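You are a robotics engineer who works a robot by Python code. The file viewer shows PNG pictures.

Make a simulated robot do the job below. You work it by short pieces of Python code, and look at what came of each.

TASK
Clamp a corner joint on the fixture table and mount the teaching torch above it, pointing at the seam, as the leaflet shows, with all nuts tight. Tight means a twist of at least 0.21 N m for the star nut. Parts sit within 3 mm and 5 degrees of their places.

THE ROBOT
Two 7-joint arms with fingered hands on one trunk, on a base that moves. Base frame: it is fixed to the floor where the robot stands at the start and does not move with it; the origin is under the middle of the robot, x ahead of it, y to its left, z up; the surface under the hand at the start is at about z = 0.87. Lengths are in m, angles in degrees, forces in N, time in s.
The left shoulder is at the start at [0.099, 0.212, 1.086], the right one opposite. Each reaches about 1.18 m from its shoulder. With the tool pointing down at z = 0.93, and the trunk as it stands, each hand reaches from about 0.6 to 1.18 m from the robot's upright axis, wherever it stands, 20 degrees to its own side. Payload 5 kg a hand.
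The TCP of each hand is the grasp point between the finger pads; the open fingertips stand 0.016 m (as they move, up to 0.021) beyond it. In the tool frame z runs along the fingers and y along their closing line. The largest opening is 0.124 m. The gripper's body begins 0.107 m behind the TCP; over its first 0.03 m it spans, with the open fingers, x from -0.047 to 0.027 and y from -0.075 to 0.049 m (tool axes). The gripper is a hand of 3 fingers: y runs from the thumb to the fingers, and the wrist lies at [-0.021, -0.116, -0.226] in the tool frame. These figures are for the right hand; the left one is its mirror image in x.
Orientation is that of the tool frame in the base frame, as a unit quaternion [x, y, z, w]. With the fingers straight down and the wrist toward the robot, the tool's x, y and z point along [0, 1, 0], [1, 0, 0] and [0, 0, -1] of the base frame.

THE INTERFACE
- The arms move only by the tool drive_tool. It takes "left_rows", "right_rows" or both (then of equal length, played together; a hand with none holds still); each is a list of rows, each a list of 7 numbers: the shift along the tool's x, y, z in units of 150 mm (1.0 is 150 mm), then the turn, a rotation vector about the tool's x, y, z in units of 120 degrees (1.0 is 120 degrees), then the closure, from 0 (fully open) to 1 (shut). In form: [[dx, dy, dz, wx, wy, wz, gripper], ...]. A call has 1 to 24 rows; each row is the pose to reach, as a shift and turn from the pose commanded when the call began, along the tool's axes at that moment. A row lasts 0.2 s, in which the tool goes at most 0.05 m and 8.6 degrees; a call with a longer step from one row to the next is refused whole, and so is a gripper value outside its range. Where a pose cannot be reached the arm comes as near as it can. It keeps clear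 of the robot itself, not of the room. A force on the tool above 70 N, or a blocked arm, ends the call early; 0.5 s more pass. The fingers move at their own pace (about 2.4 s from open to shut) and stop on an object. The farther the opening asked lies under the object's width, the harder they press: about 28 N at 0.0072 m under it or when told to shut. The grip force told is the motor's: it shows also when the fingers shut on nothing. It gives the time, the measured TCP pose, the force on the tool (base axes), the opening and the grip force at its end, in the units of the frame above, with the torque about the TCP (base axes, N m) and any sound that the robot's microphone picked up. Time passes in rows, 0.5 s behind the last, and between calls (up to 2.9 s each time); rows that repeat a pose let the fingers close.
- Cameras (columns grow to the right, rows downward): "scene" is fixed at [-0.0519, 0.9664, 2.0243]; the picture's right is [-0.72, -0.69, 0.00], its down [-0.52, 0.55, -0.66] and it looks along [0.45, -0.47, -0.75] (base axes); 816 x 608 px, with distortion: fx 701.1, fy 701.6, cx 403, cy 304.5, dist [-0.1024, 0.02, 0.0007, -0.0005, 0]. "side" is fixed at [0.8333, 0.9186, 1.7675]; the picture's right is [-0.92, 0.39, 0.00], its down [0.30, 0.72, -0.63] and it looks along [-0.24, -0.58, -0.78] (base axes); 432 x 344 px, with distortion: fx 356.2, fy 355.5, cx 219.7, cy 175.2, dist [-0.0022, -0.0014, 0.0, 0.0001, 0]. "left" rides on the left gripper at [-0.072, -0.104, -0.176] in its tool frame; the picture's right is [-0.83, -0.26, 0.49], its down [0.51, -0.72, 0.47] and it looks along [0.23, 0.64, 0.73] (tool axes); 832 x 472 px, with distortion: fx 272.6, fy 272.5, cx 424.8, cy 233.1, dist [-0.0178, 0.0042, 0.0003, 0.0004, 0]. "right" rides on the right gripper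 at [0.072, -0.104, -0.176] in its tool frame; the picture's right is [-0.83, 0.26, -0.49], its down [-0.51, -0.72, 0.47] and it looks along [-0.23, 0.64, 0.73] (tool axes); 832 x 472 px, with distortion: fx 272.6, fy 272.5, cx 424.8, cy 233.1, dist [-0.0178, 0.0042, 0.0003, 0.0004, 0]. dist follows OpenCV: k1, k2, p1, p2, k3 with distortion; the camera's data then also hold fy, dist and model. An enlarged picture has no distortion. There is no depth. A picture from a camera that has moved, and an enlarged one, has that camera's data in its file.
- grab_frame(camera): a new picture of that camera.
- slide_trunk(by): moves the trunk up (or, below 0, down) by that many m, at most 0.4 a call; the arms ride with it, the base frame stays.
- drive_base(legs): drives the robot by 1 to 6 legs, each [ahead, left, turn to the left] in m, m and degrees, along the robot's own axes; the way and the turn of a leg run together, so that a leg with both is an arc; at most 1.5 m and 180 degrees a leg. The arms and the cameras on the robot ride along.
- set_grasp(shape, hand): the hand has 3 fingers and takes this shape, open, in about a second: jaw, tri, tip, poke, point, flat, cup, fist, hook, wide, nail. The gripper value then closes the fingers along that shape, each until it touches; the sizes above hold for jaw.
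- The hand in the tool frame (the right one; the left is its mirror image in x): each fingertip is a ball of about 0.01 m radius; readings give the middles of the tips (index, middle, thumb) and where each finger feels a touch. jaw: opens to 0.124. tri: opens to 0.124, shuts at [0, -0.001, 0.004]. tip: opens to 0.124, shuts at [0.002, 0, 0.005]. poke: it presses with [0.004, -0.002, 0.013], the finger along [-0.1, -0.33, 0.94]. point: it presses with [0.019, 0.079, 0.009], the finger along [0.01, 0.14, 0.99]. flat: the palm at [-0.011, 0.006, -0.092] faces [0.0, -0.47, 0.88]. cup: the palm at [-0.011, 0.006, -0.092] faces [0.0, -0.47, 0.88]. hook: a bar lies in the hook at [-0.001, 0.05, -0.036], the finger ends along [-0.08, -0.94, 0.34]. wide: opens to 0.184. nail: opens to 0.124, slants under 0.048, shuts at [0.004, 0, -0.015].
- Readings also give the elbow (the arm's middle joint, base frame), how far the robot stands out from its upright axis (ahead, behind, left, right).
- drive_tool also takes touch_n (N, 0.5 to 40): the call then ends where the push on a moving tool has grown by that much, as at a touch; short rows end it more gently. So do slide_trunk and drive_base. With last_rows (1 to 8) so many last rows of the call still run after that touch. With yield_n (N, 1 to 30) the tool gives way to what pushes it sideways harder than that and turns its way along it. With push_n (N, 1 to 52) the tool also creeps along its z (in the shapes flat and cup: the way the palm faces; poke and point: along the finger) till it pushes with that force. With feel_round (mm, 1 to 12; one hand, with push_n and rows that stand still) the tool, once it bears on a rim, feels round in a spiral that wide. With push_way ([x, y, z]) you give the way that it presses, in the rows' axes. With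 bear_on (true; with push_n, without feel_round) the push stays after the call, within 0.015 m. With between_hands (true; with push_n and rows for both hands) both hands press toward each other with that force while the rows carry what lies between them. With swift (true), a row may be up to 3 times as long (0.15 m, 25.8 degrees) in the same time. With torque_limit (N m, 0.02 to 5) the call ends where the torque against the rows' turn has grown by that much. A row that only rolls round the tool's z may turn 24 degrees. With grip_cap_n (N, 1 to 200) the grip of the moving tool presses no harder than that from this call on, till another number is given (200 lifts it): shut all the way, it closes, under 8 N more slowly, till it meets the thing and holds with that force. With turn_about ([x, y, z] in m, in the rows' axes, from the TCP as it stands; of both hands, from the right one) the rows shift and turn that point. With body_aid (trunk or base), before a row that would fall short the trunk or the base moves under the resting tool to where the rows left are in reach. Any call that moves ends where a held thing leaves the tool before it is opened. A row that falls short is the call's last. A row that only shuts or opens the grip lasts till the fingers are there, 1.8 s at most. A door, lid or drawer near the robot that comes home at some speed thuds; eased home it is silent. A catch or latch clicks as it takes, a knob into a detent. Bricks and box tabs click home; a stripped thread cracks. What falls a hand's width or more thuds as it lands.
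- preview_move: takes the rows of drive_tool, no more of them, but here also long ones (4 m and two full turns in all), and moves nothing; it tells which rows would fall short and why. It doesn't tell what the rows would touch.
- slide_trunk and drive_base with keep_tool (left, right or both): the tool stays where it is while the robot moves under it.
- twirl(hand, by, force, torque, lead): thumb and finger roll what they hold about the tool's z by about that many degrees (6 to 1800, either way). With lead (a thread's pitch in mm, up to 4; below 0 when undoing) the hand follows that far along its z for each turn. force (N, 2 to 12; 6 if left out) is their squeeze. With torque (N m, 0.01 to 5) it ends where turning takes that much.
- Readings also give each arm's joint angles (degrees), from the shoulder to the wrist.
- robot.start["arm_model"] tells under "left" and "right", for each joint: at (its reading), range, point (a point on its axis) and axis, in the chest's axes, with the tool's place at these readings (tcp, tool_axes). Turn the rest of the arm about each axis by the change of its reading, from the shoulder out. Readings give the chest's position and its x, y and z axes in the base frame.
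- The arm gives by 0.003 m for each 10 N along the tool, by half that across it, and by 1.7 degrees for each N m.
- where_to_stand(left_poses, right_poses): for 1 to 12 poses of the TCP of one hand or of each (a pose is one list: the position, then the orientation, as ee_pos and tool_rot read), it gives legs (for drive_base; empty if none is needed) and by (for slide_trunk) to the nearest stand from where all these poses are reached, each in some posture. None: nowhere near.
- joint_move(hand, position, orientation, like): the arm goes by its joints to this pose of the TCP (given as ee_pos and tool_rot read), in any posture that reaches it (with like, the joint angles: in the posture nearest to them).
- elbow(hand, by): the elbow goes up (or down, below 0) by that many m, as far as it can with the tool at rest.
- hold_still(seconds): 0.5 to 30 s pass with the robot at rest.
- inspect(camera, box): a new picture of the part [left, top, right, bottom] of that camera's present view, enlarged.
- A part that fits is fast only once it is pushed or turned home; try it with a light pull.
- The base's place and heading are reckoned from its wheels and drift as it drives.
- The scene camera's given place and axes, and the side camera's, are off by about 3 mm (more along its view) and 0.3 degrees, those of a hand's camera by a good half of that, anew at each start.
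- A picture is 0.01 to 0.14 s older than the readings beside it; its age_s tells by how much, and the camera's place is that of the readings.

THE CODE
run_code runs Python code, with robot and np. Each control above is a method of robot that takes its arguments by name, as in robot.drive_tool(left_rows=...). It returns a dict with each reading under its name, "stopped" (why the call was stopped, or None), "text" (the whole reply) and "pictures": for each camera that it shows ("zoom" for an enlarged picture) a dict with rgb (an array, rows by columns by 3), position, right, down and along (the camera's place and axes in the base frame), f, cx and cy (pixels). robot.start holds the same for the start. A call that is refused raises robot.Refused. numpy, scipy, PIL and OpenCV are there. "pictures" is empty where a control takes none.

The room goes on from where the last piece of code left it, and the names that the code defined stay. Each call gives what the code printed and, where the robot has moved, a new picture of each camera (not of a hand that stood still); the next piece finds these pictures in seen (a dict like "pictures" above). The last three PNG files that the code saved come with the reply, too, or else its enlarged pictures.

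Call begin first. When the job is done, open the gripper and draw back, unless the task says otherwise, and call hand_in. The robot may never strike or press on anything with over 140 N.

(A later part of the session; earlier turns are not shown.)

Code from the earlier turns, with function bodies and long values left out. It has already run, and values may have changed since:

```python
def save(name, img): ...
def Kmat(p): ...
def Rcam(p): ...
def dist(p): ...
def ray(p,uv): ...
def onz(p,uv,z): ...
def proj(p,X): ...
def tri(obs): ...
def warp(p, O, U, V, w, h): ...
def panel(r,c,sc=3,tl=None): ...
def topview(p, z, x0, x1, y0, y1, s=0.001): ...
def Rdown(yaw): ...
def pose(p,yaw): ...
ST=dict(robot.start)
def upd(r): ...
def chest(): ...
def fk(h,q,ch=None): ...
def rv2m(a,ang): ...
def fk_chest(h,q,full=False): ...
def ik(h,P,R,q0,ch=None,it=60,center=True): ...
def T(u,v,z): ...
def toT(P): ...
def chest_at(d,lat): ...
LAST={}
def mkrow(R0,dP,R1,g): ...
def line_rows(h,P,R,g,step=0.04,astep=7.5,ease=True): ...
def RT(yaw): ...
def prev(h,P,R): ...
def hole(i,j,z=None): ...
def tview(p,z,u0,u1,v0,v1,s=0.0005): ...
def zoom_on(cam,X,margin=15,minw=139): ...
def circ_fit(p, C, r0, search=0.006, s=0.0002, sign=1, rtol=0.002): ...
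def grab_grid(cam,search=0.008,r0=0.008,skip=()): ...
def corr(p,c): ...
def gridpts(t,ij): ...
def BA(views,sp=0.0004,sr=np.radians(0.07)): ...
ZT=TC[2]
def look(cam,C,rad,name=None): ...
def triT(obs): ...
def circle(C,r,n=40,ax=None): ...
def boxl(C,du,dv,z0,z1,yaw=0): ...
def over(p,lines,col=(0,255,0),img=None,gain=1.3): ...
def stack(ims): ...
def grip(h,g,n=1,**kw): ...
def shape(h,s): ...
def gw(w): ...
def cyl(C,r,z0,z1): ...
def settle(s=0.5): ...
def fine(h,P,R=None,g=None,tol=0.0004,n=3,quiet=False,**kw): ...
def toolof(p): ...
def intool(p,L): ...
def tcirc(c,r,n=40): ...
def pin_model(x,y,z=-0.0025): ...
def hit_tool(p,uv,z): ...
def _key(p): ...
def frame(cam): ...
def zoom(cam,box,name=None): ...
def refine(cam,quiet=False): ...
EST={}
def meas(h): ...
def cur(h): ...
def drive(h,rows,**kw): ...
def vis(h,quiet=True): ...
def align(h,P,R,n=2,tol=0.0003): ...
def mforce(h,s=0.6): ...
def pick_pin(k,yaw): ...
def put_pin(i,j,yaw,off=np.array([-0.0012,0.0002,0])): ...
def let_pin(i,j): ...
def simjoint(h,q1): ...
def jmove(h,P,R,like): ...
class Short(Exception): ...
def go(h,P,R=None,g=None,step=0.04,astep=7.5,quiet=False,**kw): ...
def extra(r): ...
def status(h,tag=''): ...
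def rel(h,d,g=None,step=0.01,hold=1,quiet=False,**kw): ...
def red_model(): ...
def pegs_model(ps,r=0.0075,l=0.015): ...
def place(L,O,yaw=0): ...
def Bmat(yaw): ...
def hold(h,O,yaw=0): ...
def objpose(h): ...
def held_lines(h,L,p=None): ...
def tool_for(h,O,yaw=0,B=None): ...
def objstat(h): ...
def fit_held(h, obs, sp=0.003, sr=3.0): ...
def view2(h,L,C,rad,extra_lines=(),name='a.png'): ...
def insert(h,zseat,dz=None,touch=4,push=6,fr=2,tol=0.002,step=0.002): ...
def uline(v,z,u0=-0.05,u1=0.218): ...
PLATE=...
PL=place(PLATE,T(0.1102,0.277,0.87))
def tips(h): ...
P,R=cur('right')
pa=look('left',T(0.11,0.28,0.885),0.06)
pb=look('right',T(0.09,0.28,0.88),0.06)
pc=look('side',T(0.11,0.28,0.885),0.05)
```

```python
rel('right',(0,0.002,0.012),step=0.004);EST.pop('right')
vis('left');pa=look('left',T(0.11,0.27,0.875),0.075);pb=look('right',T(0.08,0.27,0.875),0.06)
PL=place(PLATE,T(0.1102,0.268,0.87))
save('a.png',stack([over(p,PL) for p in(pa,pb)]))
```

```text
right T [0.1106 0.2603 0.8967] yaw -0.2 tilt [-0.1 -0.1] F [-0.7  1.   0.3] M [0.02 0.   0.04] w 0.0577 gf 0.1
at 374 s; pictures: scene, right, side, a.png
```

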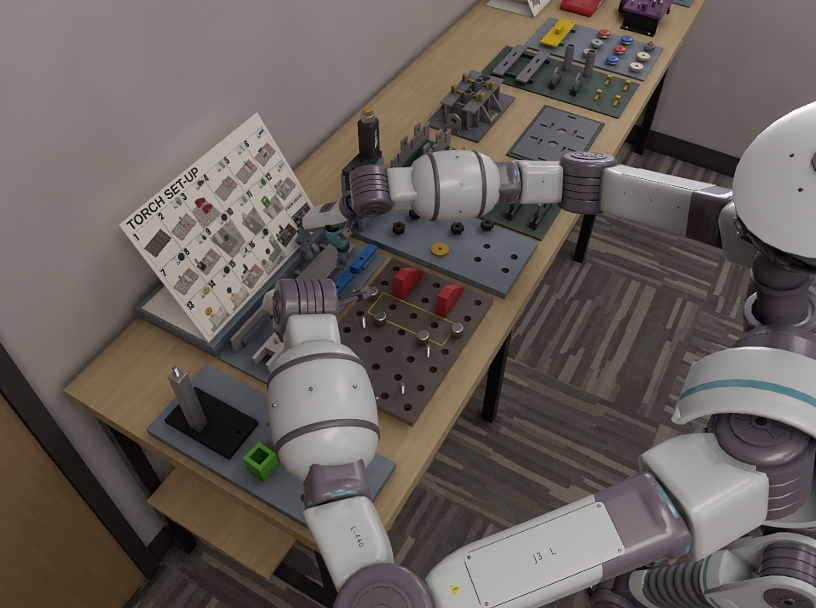

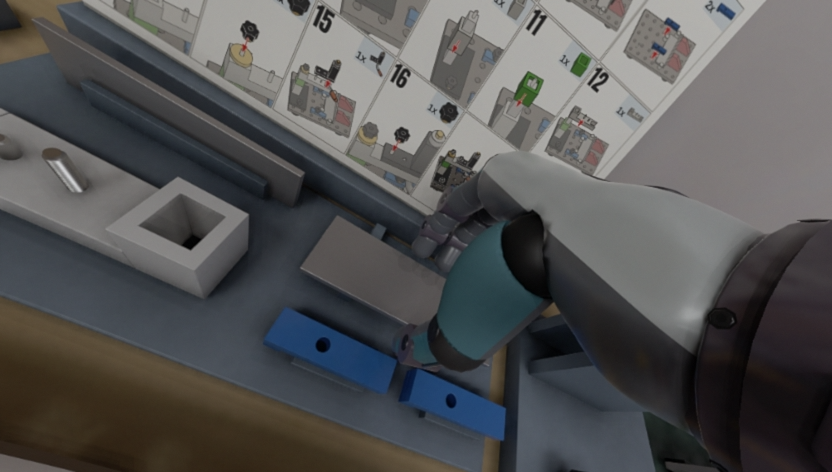

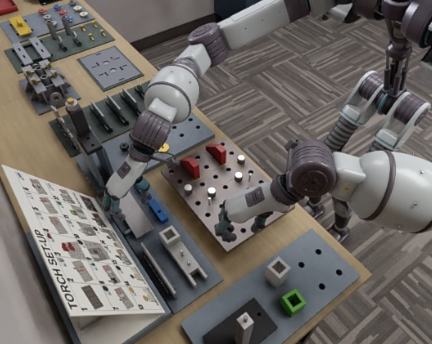

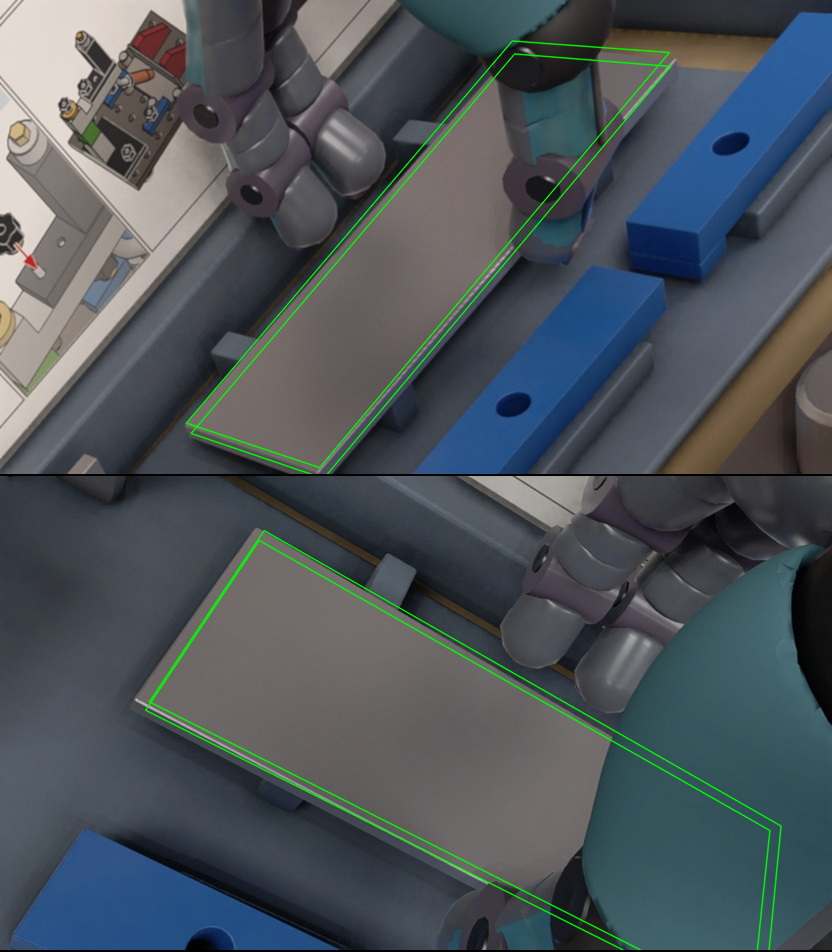

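```python
print(toT(onz(pa,[(676,60),(186,425)],0.875)),toT(onz(pb,[(257,52),(135,223)],0.875)))
go('right',T(0.1092,0.268,0.897),0,g=gw(0.061),step=0.004)
r=rel('right',(0,0,-0.0185),step=0.002,touch_n=4)
print([toT(t) for t in tips('right')],LAST['r'].get('right_touch'))
pa=look('left',T(0.11,0.27,0.875),0.06);pb=look('right',T(0.08,0.27,0.875),0.06)
save('a.png',stack([over(p,PL) for p in(pa,pb)]))
```

```text
[[0.1941 0.2363 0.875 ]
 [0.0224 0.2947 0.875 ]] [[0.0215 0.2951 0.875 ]
 [0.0205 0.2396 0.875 ]]
 right T [0.1092 0.268  0.897 ] yaw -0.0 tilt [-0. -0.] F [ 0.5  0.6 -0.5] M [ 0.01 -0.03  0.02] w 0.0595 gf 0.0 
 right T [0.1094 0.2691 0.8864] yaw -0.3 tilt [-0.   0.4] F [-0.9 -0.2  0.4] M [ 0.02 -0.01 -0.05] w 0.0603 gf 0.1 STOP: stopped in row 9 (right hand): the force on the tool changed by as much as was asked; the comma
[array([0.0983, 0.3089, 0.8809]), array([0.1221, 0.3088, 0.8826]), array([0.1091, 0.228 , 0.8824])] [None, [-0.0113, 0.057, 0.0017], None]
at 378 s; pictures: scene, right, side, a.png
```

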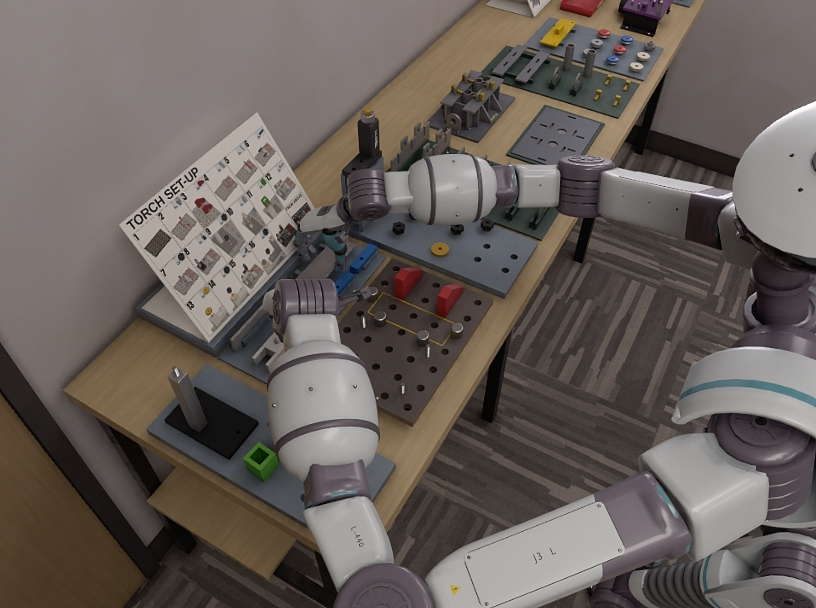

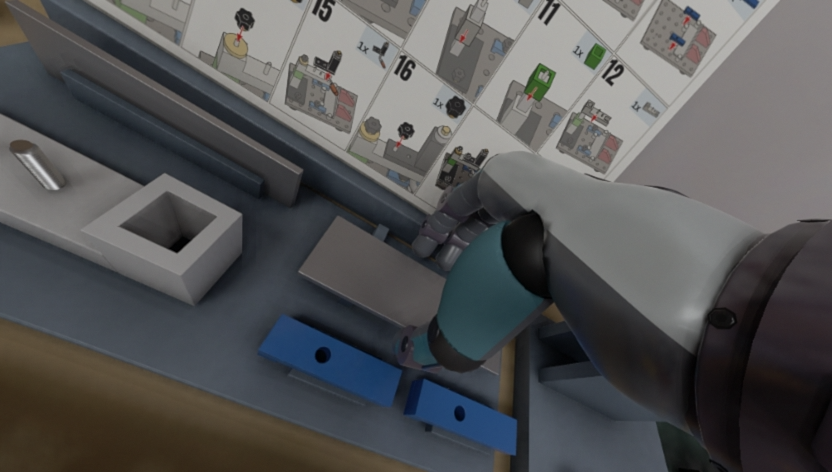

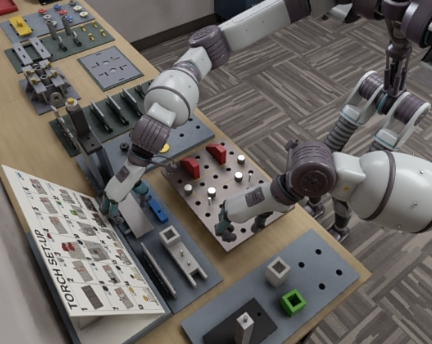

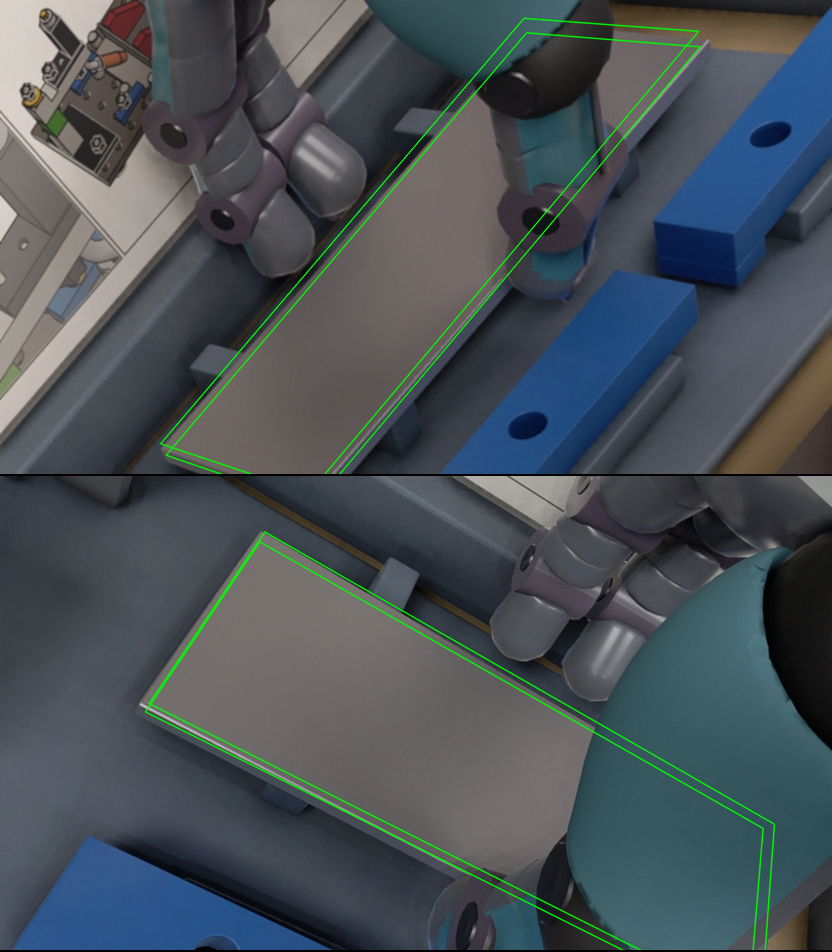

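```python
r=rel('right',(0,-0.0025,0.001),step=0.002,g=gw(0.056),hold=3)
print([toT(t) for t in tips('right')],LAST['r'].get('right_touch'))
r=rel('right',(0,0,-0.008),step=0.001,touch_n=4)
print([toT(t) for t in tips('right')],LAST['r'].get('right_touch'))
pa=look('left',T(0.11,0.27,0.875),0.06);pb=look('right',T(0.08,0.27,0.875),0.06)
save('a.png',stack([over(p,[]) for p in(pa,pb)]))
```

```text
right T [0.1094 0.2666 0.8874] yaw -0.3 tilt [-0.   0.4] F [-0.   0.3  0.1] M [-0.04  0.02  0.04] w 0.0564 gf 0.1 
[array([0.098 , 0.3055, 0.8828]), array([0.1218, 0.3041, 0.8837]), array([0.1089, 0.2267, 0.8841])] None
 right T [0.1091 0.2651 0.8852] yaw 0.3 tilt [0.4 0.4] F [ 0.2 -0.7  0.5] M [ 0.02 -0.01 -0.01] w 0.0564 gf 0.0 STOP: stopped in row 7 (right hand): the force on the tool changed by as much as was asked; the comma
[array([0.0974, 0.3039, 0.8805]), array([0.1212, 0.3034, 0.8809]), array([0.1088, 0.2258, 0.8817])] [None, [-0.0123, 0.0611, 0.0007], None]
at 381 s; pictures: scene, right, side, a.png
```

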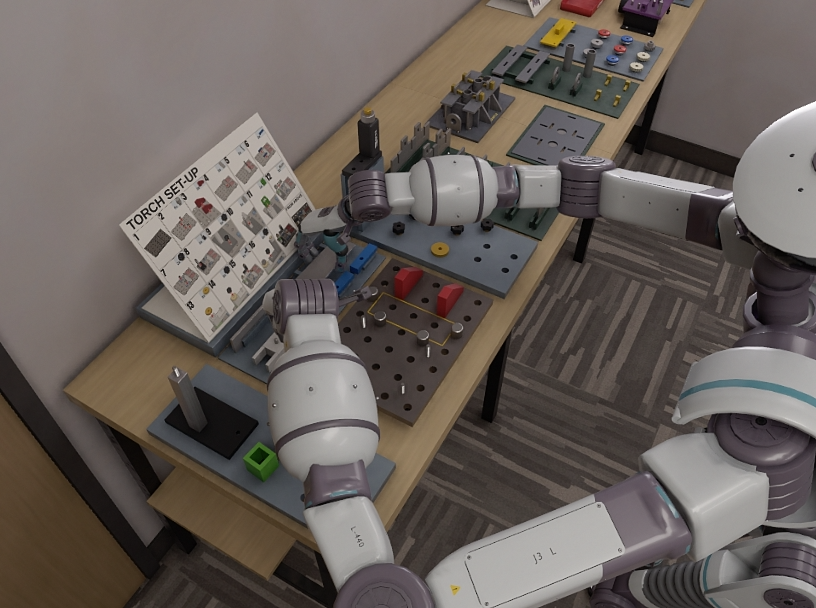

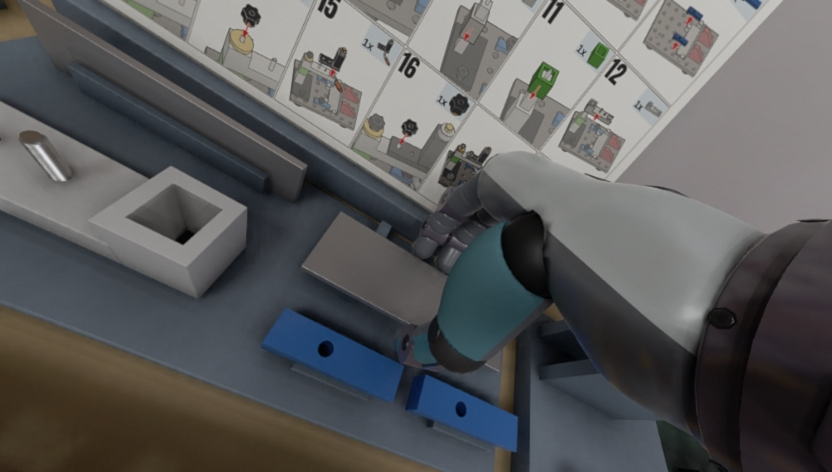

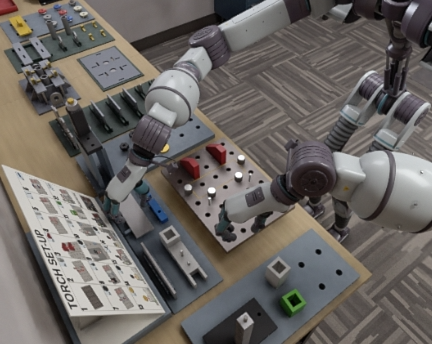

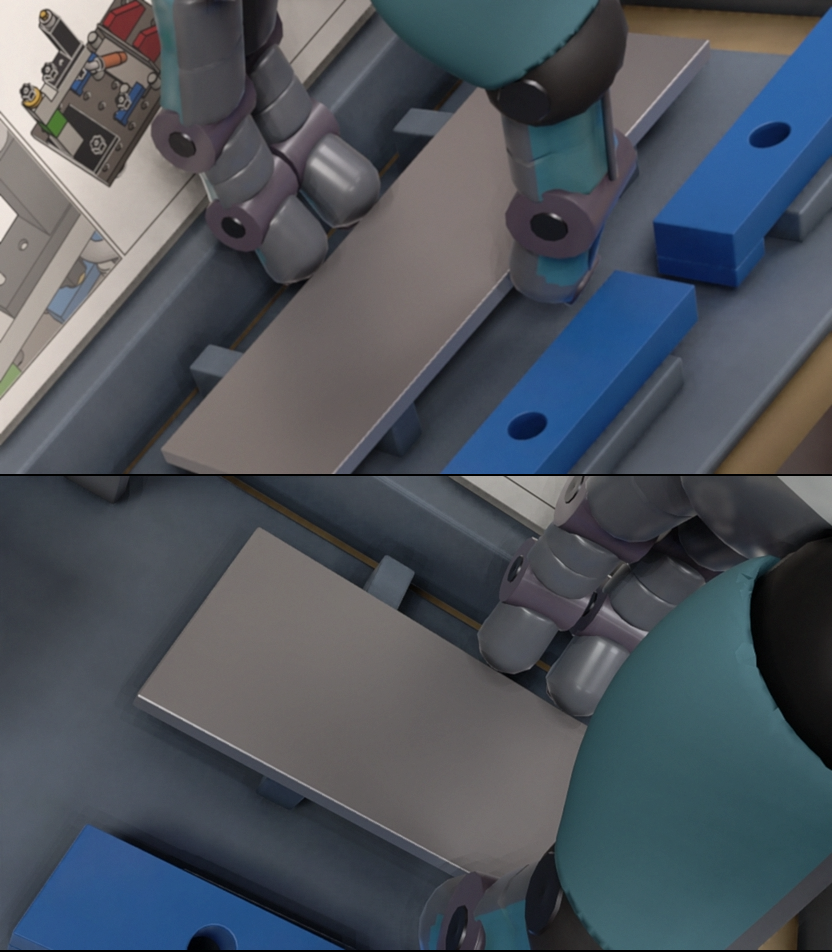

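```python
r=rel('right',(0,-0.004,0),step=0.001,hold=2)
print([toT(t) for t in tips('right')],LAST['r'].get('right_touch'))
r=rel('right',(0,0,-0.006),step=0.001,touch_n=5)
print([toT(t) for t in tips('right')],LAST['r'].get('right_touch'))
pa=look('left',T(0.11,0.26,0.875),0.06);pb=look('right',T(0.08,0.26,0.875),0.06)
save('a.png',stack([over(p,[]) for p in(pa,pb)]))
```

```text
right T [0.1091 0.2611 0.8852] yaw 0.3 tilt [0.4 0.4] F [0.6 2.7 1.7] M [ 0.03  0.   -0.01] w 0.0565 gf 0.0 
[array([0.0955, 0.2976, 0.8807]), array([0.1212, 0.2994, 0.8809]), array([0.1088, 0.2218, 0.8817])] [[0.0127, 0.0296, 0.0097], [-0.0119, 0.0301, 0.0097], None]
 right T [0.1091 0.2611 0.8792] yaw 0.3 tilt [0.4 0.4] F [0.4 0.2 1.3] M [ 0.06 -0.01 -0.01] w 0.0557 gf 0.1 
[array([0.0971, 0.2975, 0.8741]), array([0.1217, 0.2989, 0.875 ]), array([0.1088, 0.2218, 0.8757])] [[0.0122, 0.029, 0.0053], [-0.012, 0.0643, -0.0055], [0.0005, -0.0524, 0.0002]]
at 384 s; pictures: scene, right, side, a.png
```

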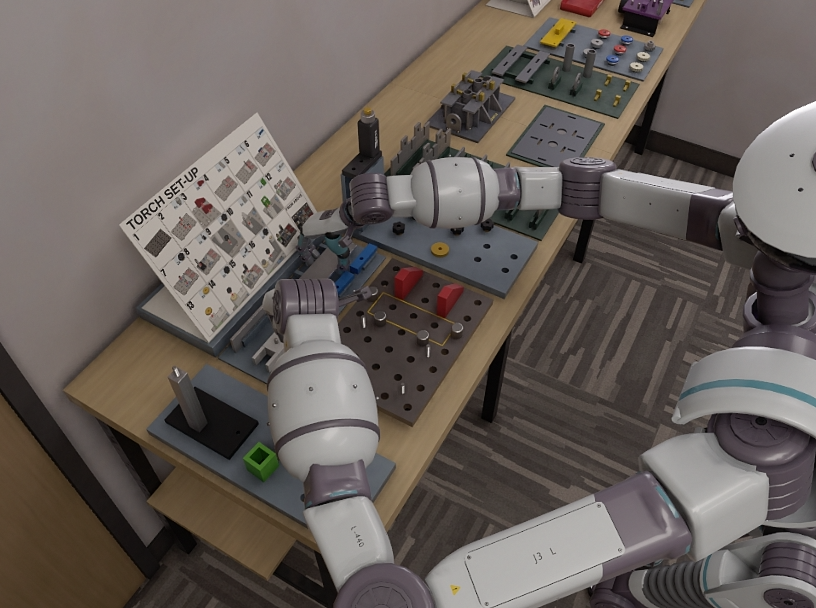

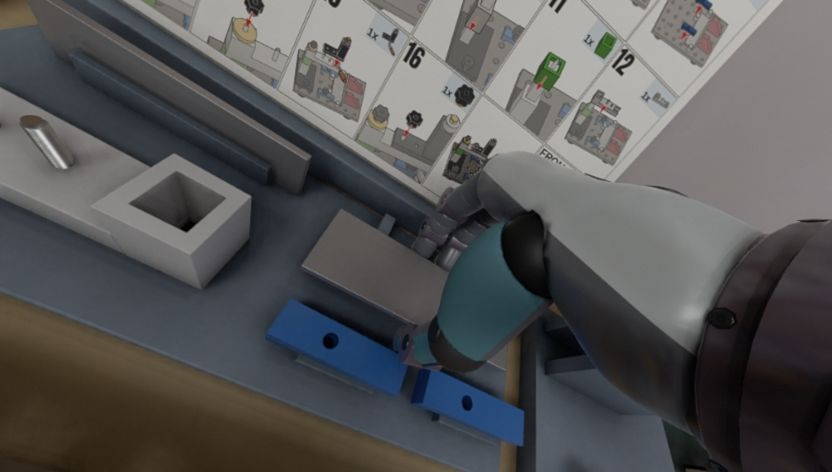

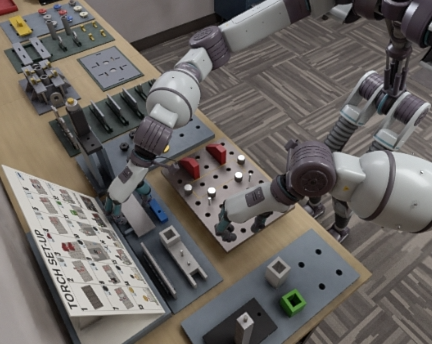

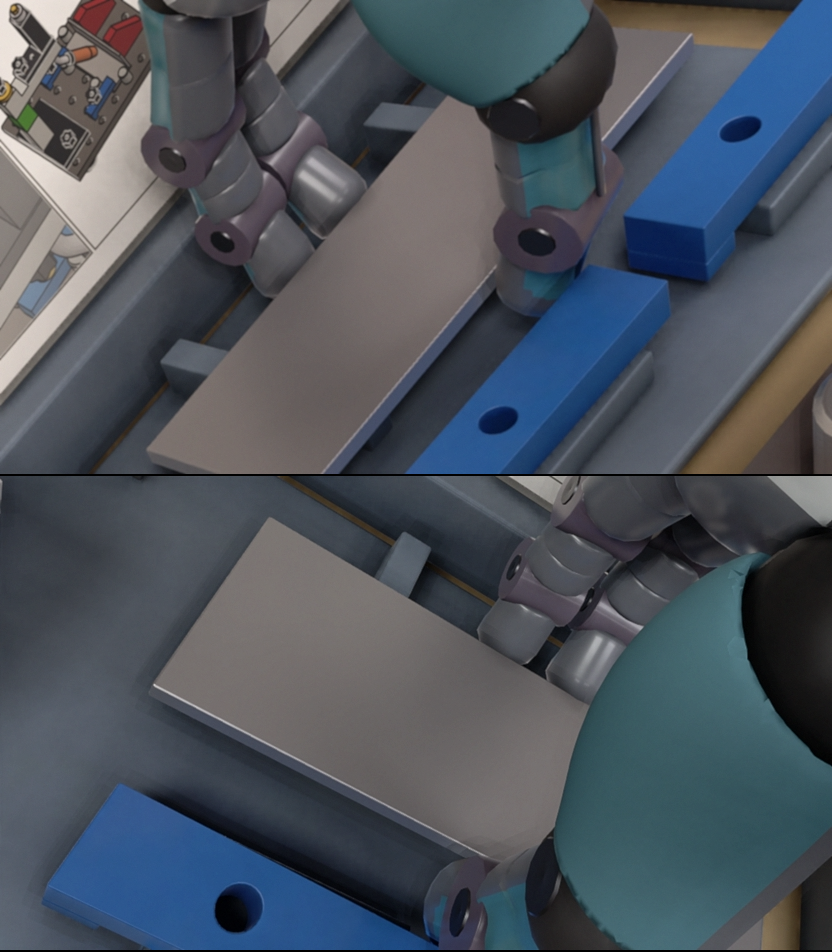

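```python
grip('right',1.0,3,grip_cap_n=22);status('right');print(ST['right_fingertips'],LAST['r'].get('right_touch'))
hold('right',T(0.1085,0.2612,0.87),-0.5)
rel('right',(0,0,0.012),step=0.002);print(LAST['r'].get('right_touch'))
rel('right',(0,-0.005,0.02),step=0.005);print(LAST['r'].get('right_touch'))
p1,p2=view2('right',PLATE,objpose('right')[0],0.08)
```

```text
right T [0.1091 0.2611 0.8792] yaw 0.3 tilt [0.4 0.4] F [ 0.5 -0.2 -0.9] M [-0.06 -0.04  0.02] w 0.0501 gf 21.8 
[[0.0124, 0.0355, 0.0048], [-0.0124, 0.0343, 0.0039], [0.0001, -0.0351, 0.0039]] [[0.0127, 0.0295, 0.0046], [-0.0128, 0.028, 0.0036], [0.0002, -0.0268, 0.0034]]
 right T [0.1092 0.2611 0.8911] yaw 0.3 tilt [0.4 0.4] F [ 0.2 -0.3 -4.8] M [-0.01 -0.04 -0.01] w 0.0492 gf 22.4 
[[0.0112, 0.029, 0.0044], [-0.0128, 0.028, 0.0038], [-0.0001, -0.0278, 0.0043]]
 right T [0.1092 0.2562 0.9111] yaw 0.3 tilt [0.4 0.4] F [ 0.7 -0.4 -4.7] M [-0.01 -0.02  0.02] w 0.0494 gf 21.8 
[[0.0123, 0.0276, 0.0048], [-0.0126, 0.0293, 0.0047], [-0.0005, -0.0265, 0.0039]]
refine: no holes
at 389 s; pictures: scene, right, side, a.png
```

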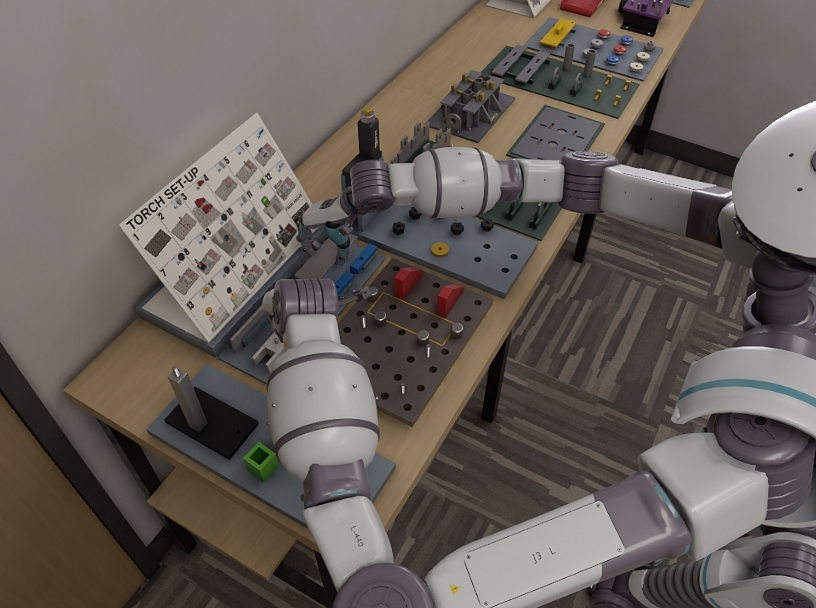

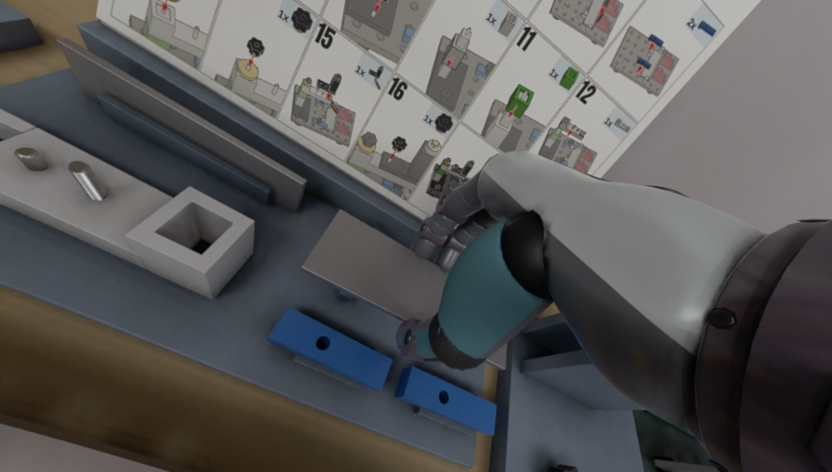

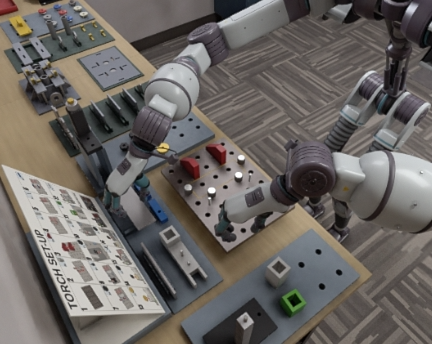

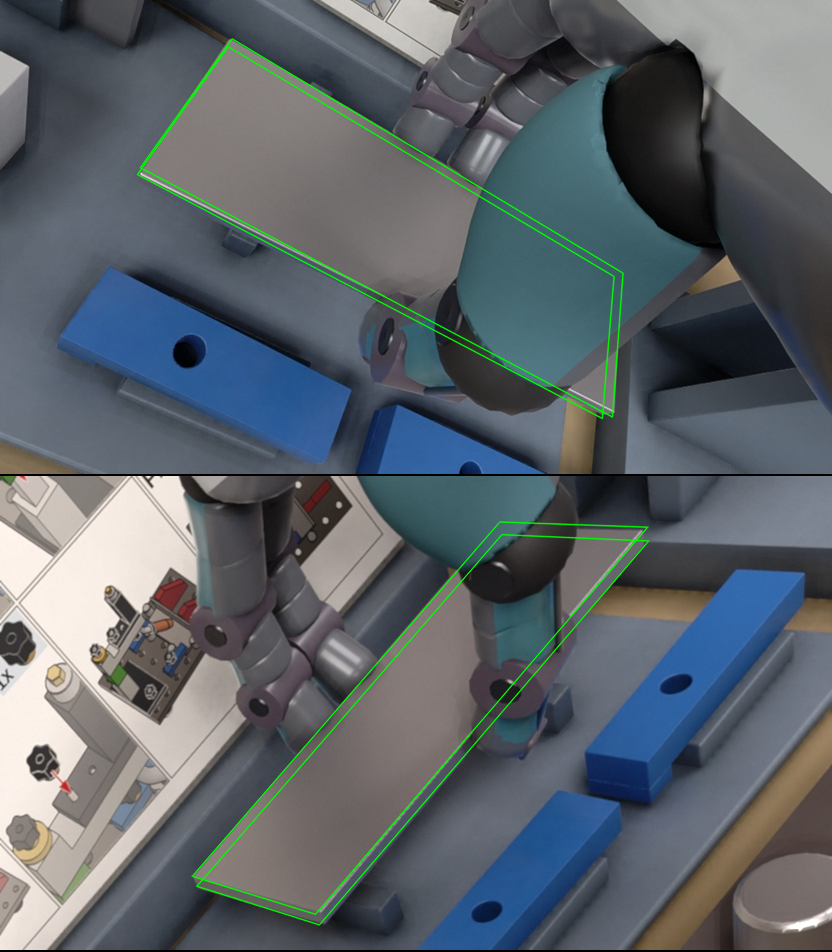

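```python
go('left',T(-0.2,0.02,1.03),-40)
rel('right',(0,-0.02,0.1),step=0.015)
go('right',T(0.07,0.1,1.012),20,step=0.02,astep=5)
P,R=tool_for('right',T(0.043,0,0.995),90);go('right',P,R,step=0.02,astep=5)
print(ST['right_joint angles'],toT(ST['right_elbow']))
P,R=tool_for('right',T(0.043,0,0.975),90);align('right',P,R);objstat('right')
PINL=sum([cyl(hole(*a),0.012,ZT,ZT+0.023) for a in[(3,1),(3,3),(4,0),(4,4)]],[])
p1,p2=view2('right',PLATE,T(0.043,0,0.96),0.085,PINL)
```

```text
left T [-0.1998  0.0198  1.0301] yaw -40.0 tilt [ 0. -0.] F [ 0.9 -0.2  0.4] M [-0.05  0.    0.  ] w 0.0351 gf 0.0 
 right T [0.1092 0.2366 1.0109] yaw 0.3 tilt [0.3 0.3] F [-0.  -0.1 -5.3] M [-0.   -0.02 -0.02] w 0.0494 gf 22.3 
 right T [0.0696 0.1004 1.0124] yaw 19.9 tilt [-0.1 -0.1] F [ 0.2 -0.6 -4.8] M [-0.   -0.01 -0.02] w 0.0495 gf 22.3 
 right T [0.043  0.0009 1.0047] yaw 90.8 tilt [-0.6  0.4] F [-0.7 -0.  -4.7] M [ 0.02  0.01 -0.01] w 0.0495 gf 21.8 
[87.0, 38.8, -61.3, 99.2, 94.7, -73.9, -38.5] [ 0.4851 -0.2635  1.1308]
aligned right T [0.0428 0.0005 0.985 ] yaw 90.7 tilt [-0.4  0.5] F [-0.1  0.1 -5.6] M [-0.    0.02 -0.02] w 0.0488 gf 22.1 
  obj [ 0.0427 -0.0001  0.9758] yaw 89.97 up leans (u,v) [-0.09 -0.14]
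at 400 s; pictures: scene, right, left, side, a.png
```

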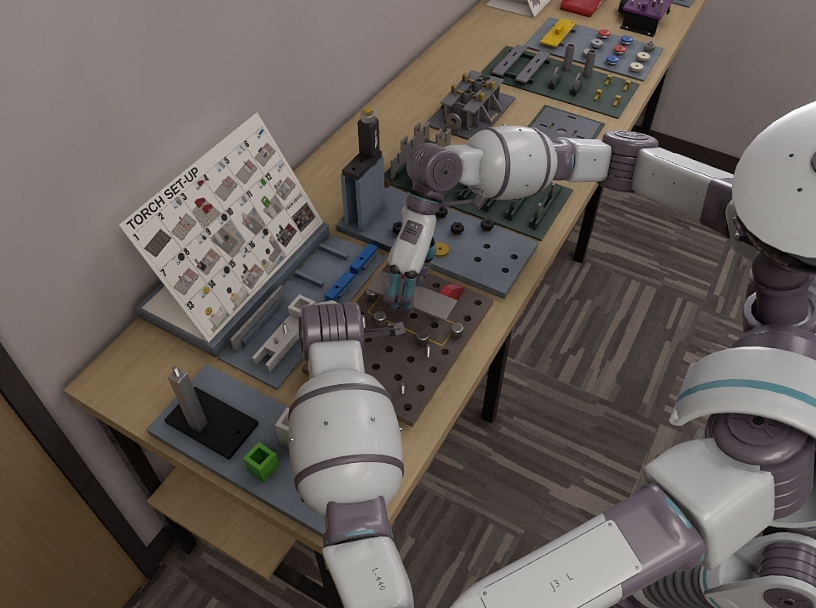

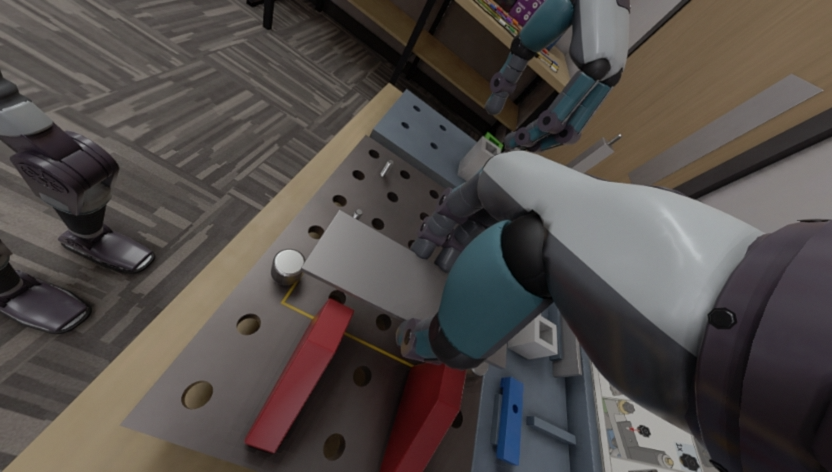

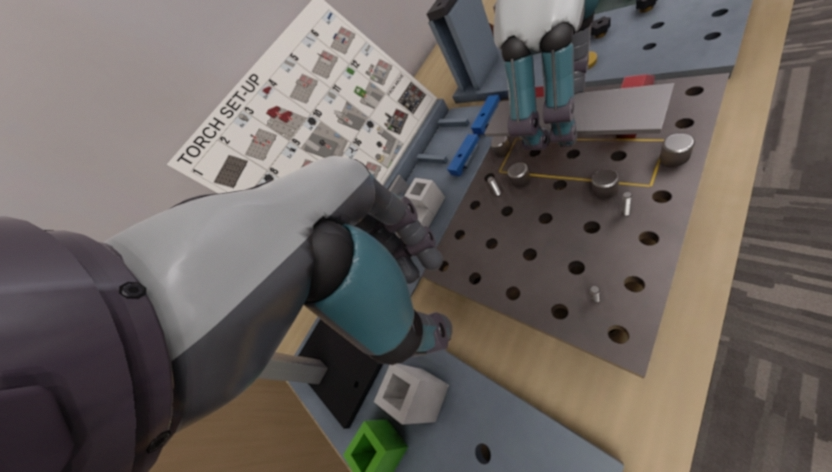

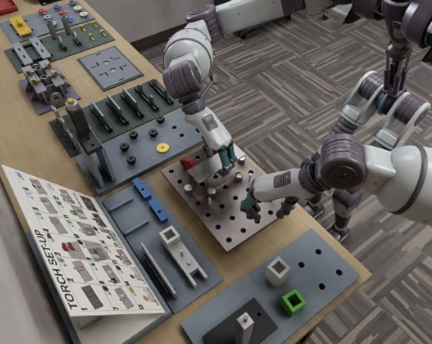

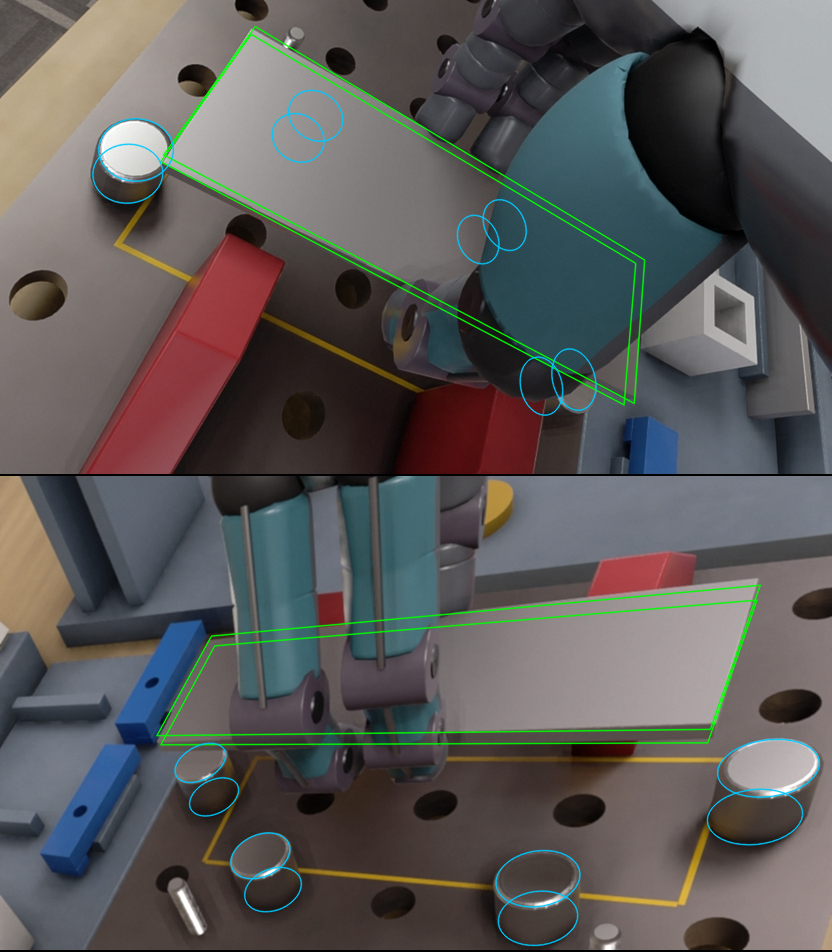

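```python
PC=dict(A=(-0.087,0.0275,0.005),B=(-0.087,-0.0275,0.005),C=(0.087,-0.0275,0.005),D=(0.087,0.0275,0.005))
fit_held('right',[(p1,PC['A'],(253,29)),(p1,PC['B'],(161,163)),(p1,PC['C'],(634,400)),(p2,PC['A'],(712,247)),(p2,PC['B'],(757,103)),(p2,PC['C'],(208,161)),(p2,PC['D'],(157,262))],sr=1.5)
objstat('right')
P,R=tool_for('right',T(0.043,0,0.933),90);go('right',P,R,step=0.005,touch_n=4);align('right',P,R);objstat('right')
vis('left')
qa=look('right',T(0.045,-0.087,0.935),0.035);qb=look('left',T(0.045,-0.087,0.935),0.035);qc=look('left',T(0.045,0.087,0.935),0.035);qd=look('side',T(0.045,0.087,0.935),0.035)
save('a.png',stack([over(p,PINL,(0,200,255),over(p,held_lines('right',PLATE,p))) for p in(qa,qb)]))
save('b.png',stack([over(p,PINL,(0,200,255),over(p,held_lines('right',PLATE,p))) for p in(qc,qd)]))
```

```text
fit shift mm [-0.4 -0.6  0.1] deg [ 0.1  0.2 -1. ] res mm [-0.5  0.3  0.3 -0.4  0.5  0.4  0.1 -0.1  0.3  0.1  0.2  0.5 -0.4 -0.1]
  obj [0.0433 0.0003 0.9757] yaw 90.97 up leans (u,v) [-0.24  0.05]
 right T [0.0426 0.0003 0.9422] yaw 89.8 tilt [-0.6  0.6] F [-0.4 -0.3 -4.7] M [-0.02 -0.01  0.01] w 0.0492 gf 21.9 
aligned right T [0.0422 0.0002 0.9421] yaw 89.8 tilt [-0.6  0.8] F [-0.7 -0.  -4.6] M [ 0.05 -0.02 -0.05] w 0.0492 gf 22.3 
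  obj [ 0.0427 -0.      0.9328] yaw 90.04 up leans (u,v) [ 0.02 -0.2 ]
at 403 s; pictures: scene, right, side, a.png, b.png
```

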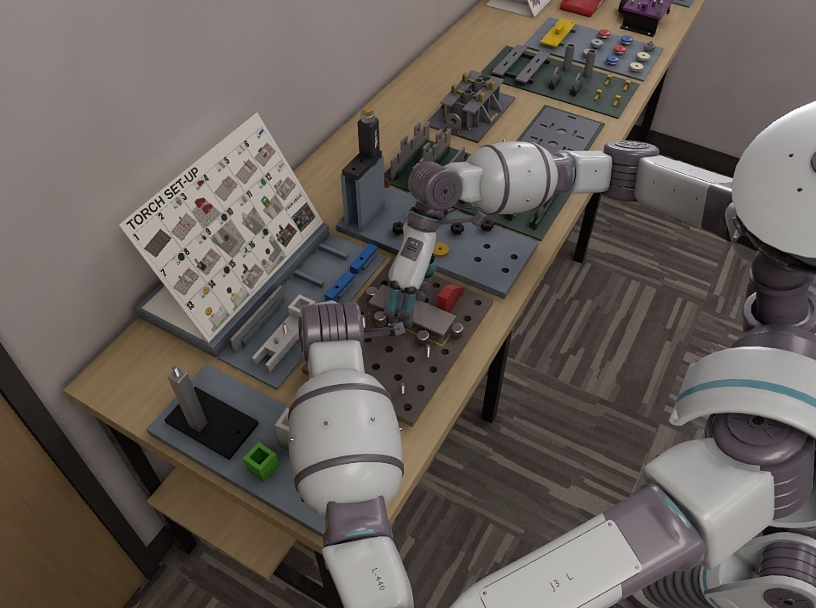

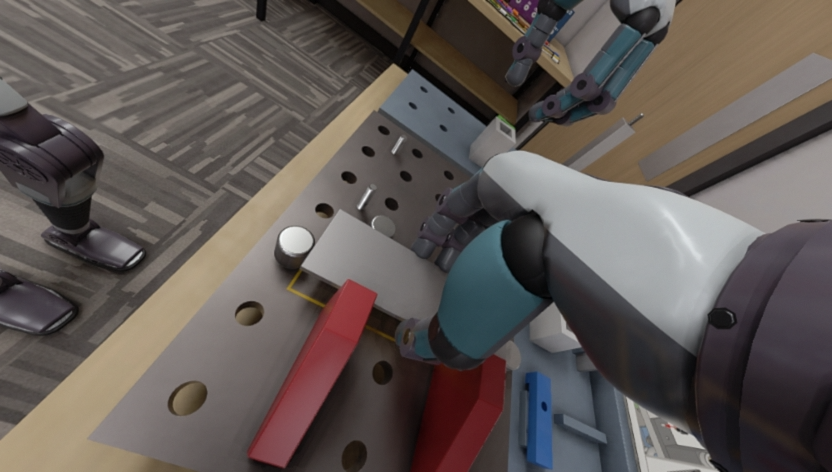

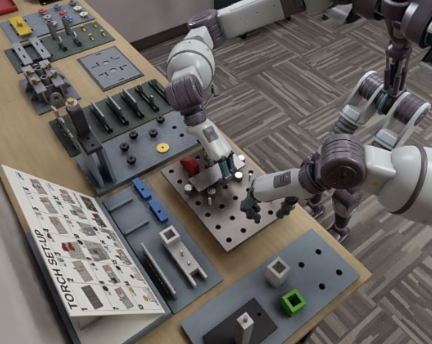

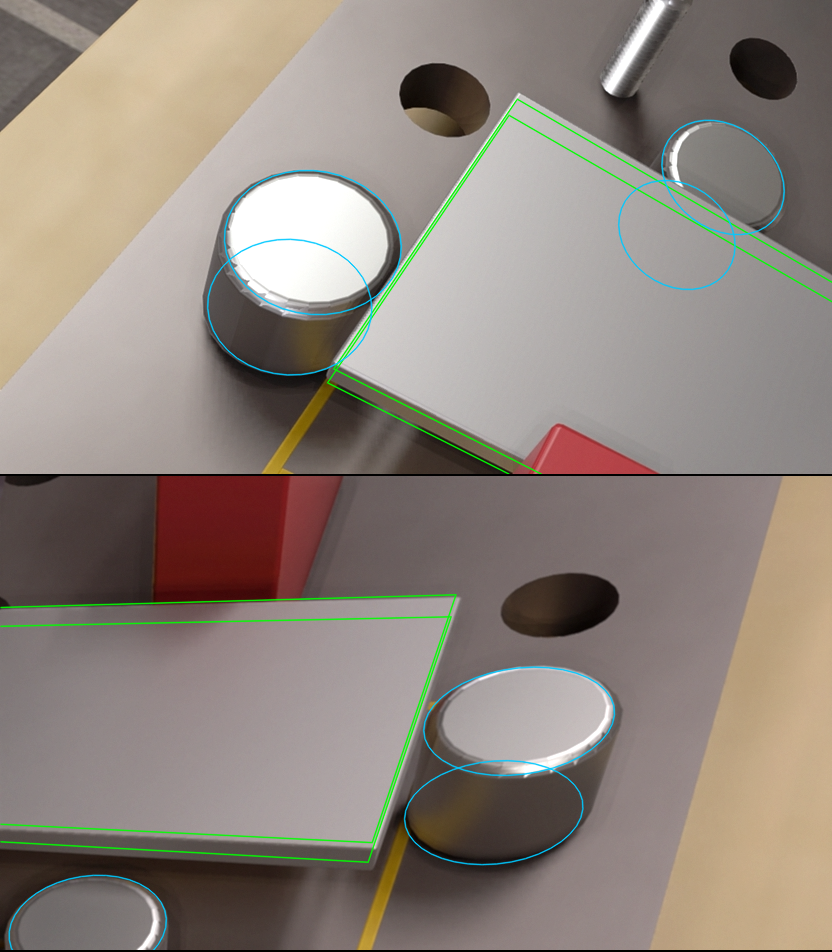

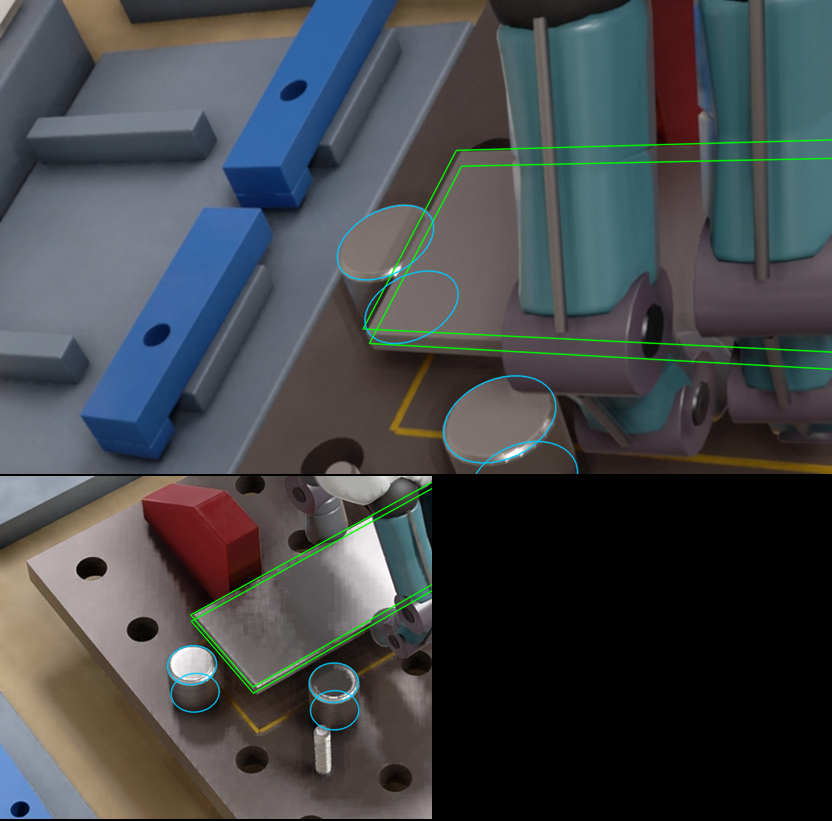

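```python
r=rel('right',(0.0005,0.0003,-0.024),step=0.002,touch_n=3);vis('right');objstat('right');print(LAST['r'].get('right_touch'))
p1,p2=view2('right',PLATE,T(0.043,0,0.92),0.085,PINL)
```

```text
right T [ 0.0436 -0.0006  0.9232] yaw 89.8 tilt [-0.5  0.8] F [-0.8  0.6 -4.2] M [-0.   -0.01  0.  ] w 0.0492 gf 22.2 STOP: stopped in row 13 (right hand): the force on the tool changed by as much as was asked; the comm
  obj [0.0434 0.0003 0.9134] yaw 90.03 up leans (u,v) [-0.06 -0.25]
[[0.013, 0.0286, 0.0043], [-0.0117, 0.028, 0.0052], [0.0, -0.0275, 0.003]]
at 406 s; pictures: scene, right, side, a.png
```

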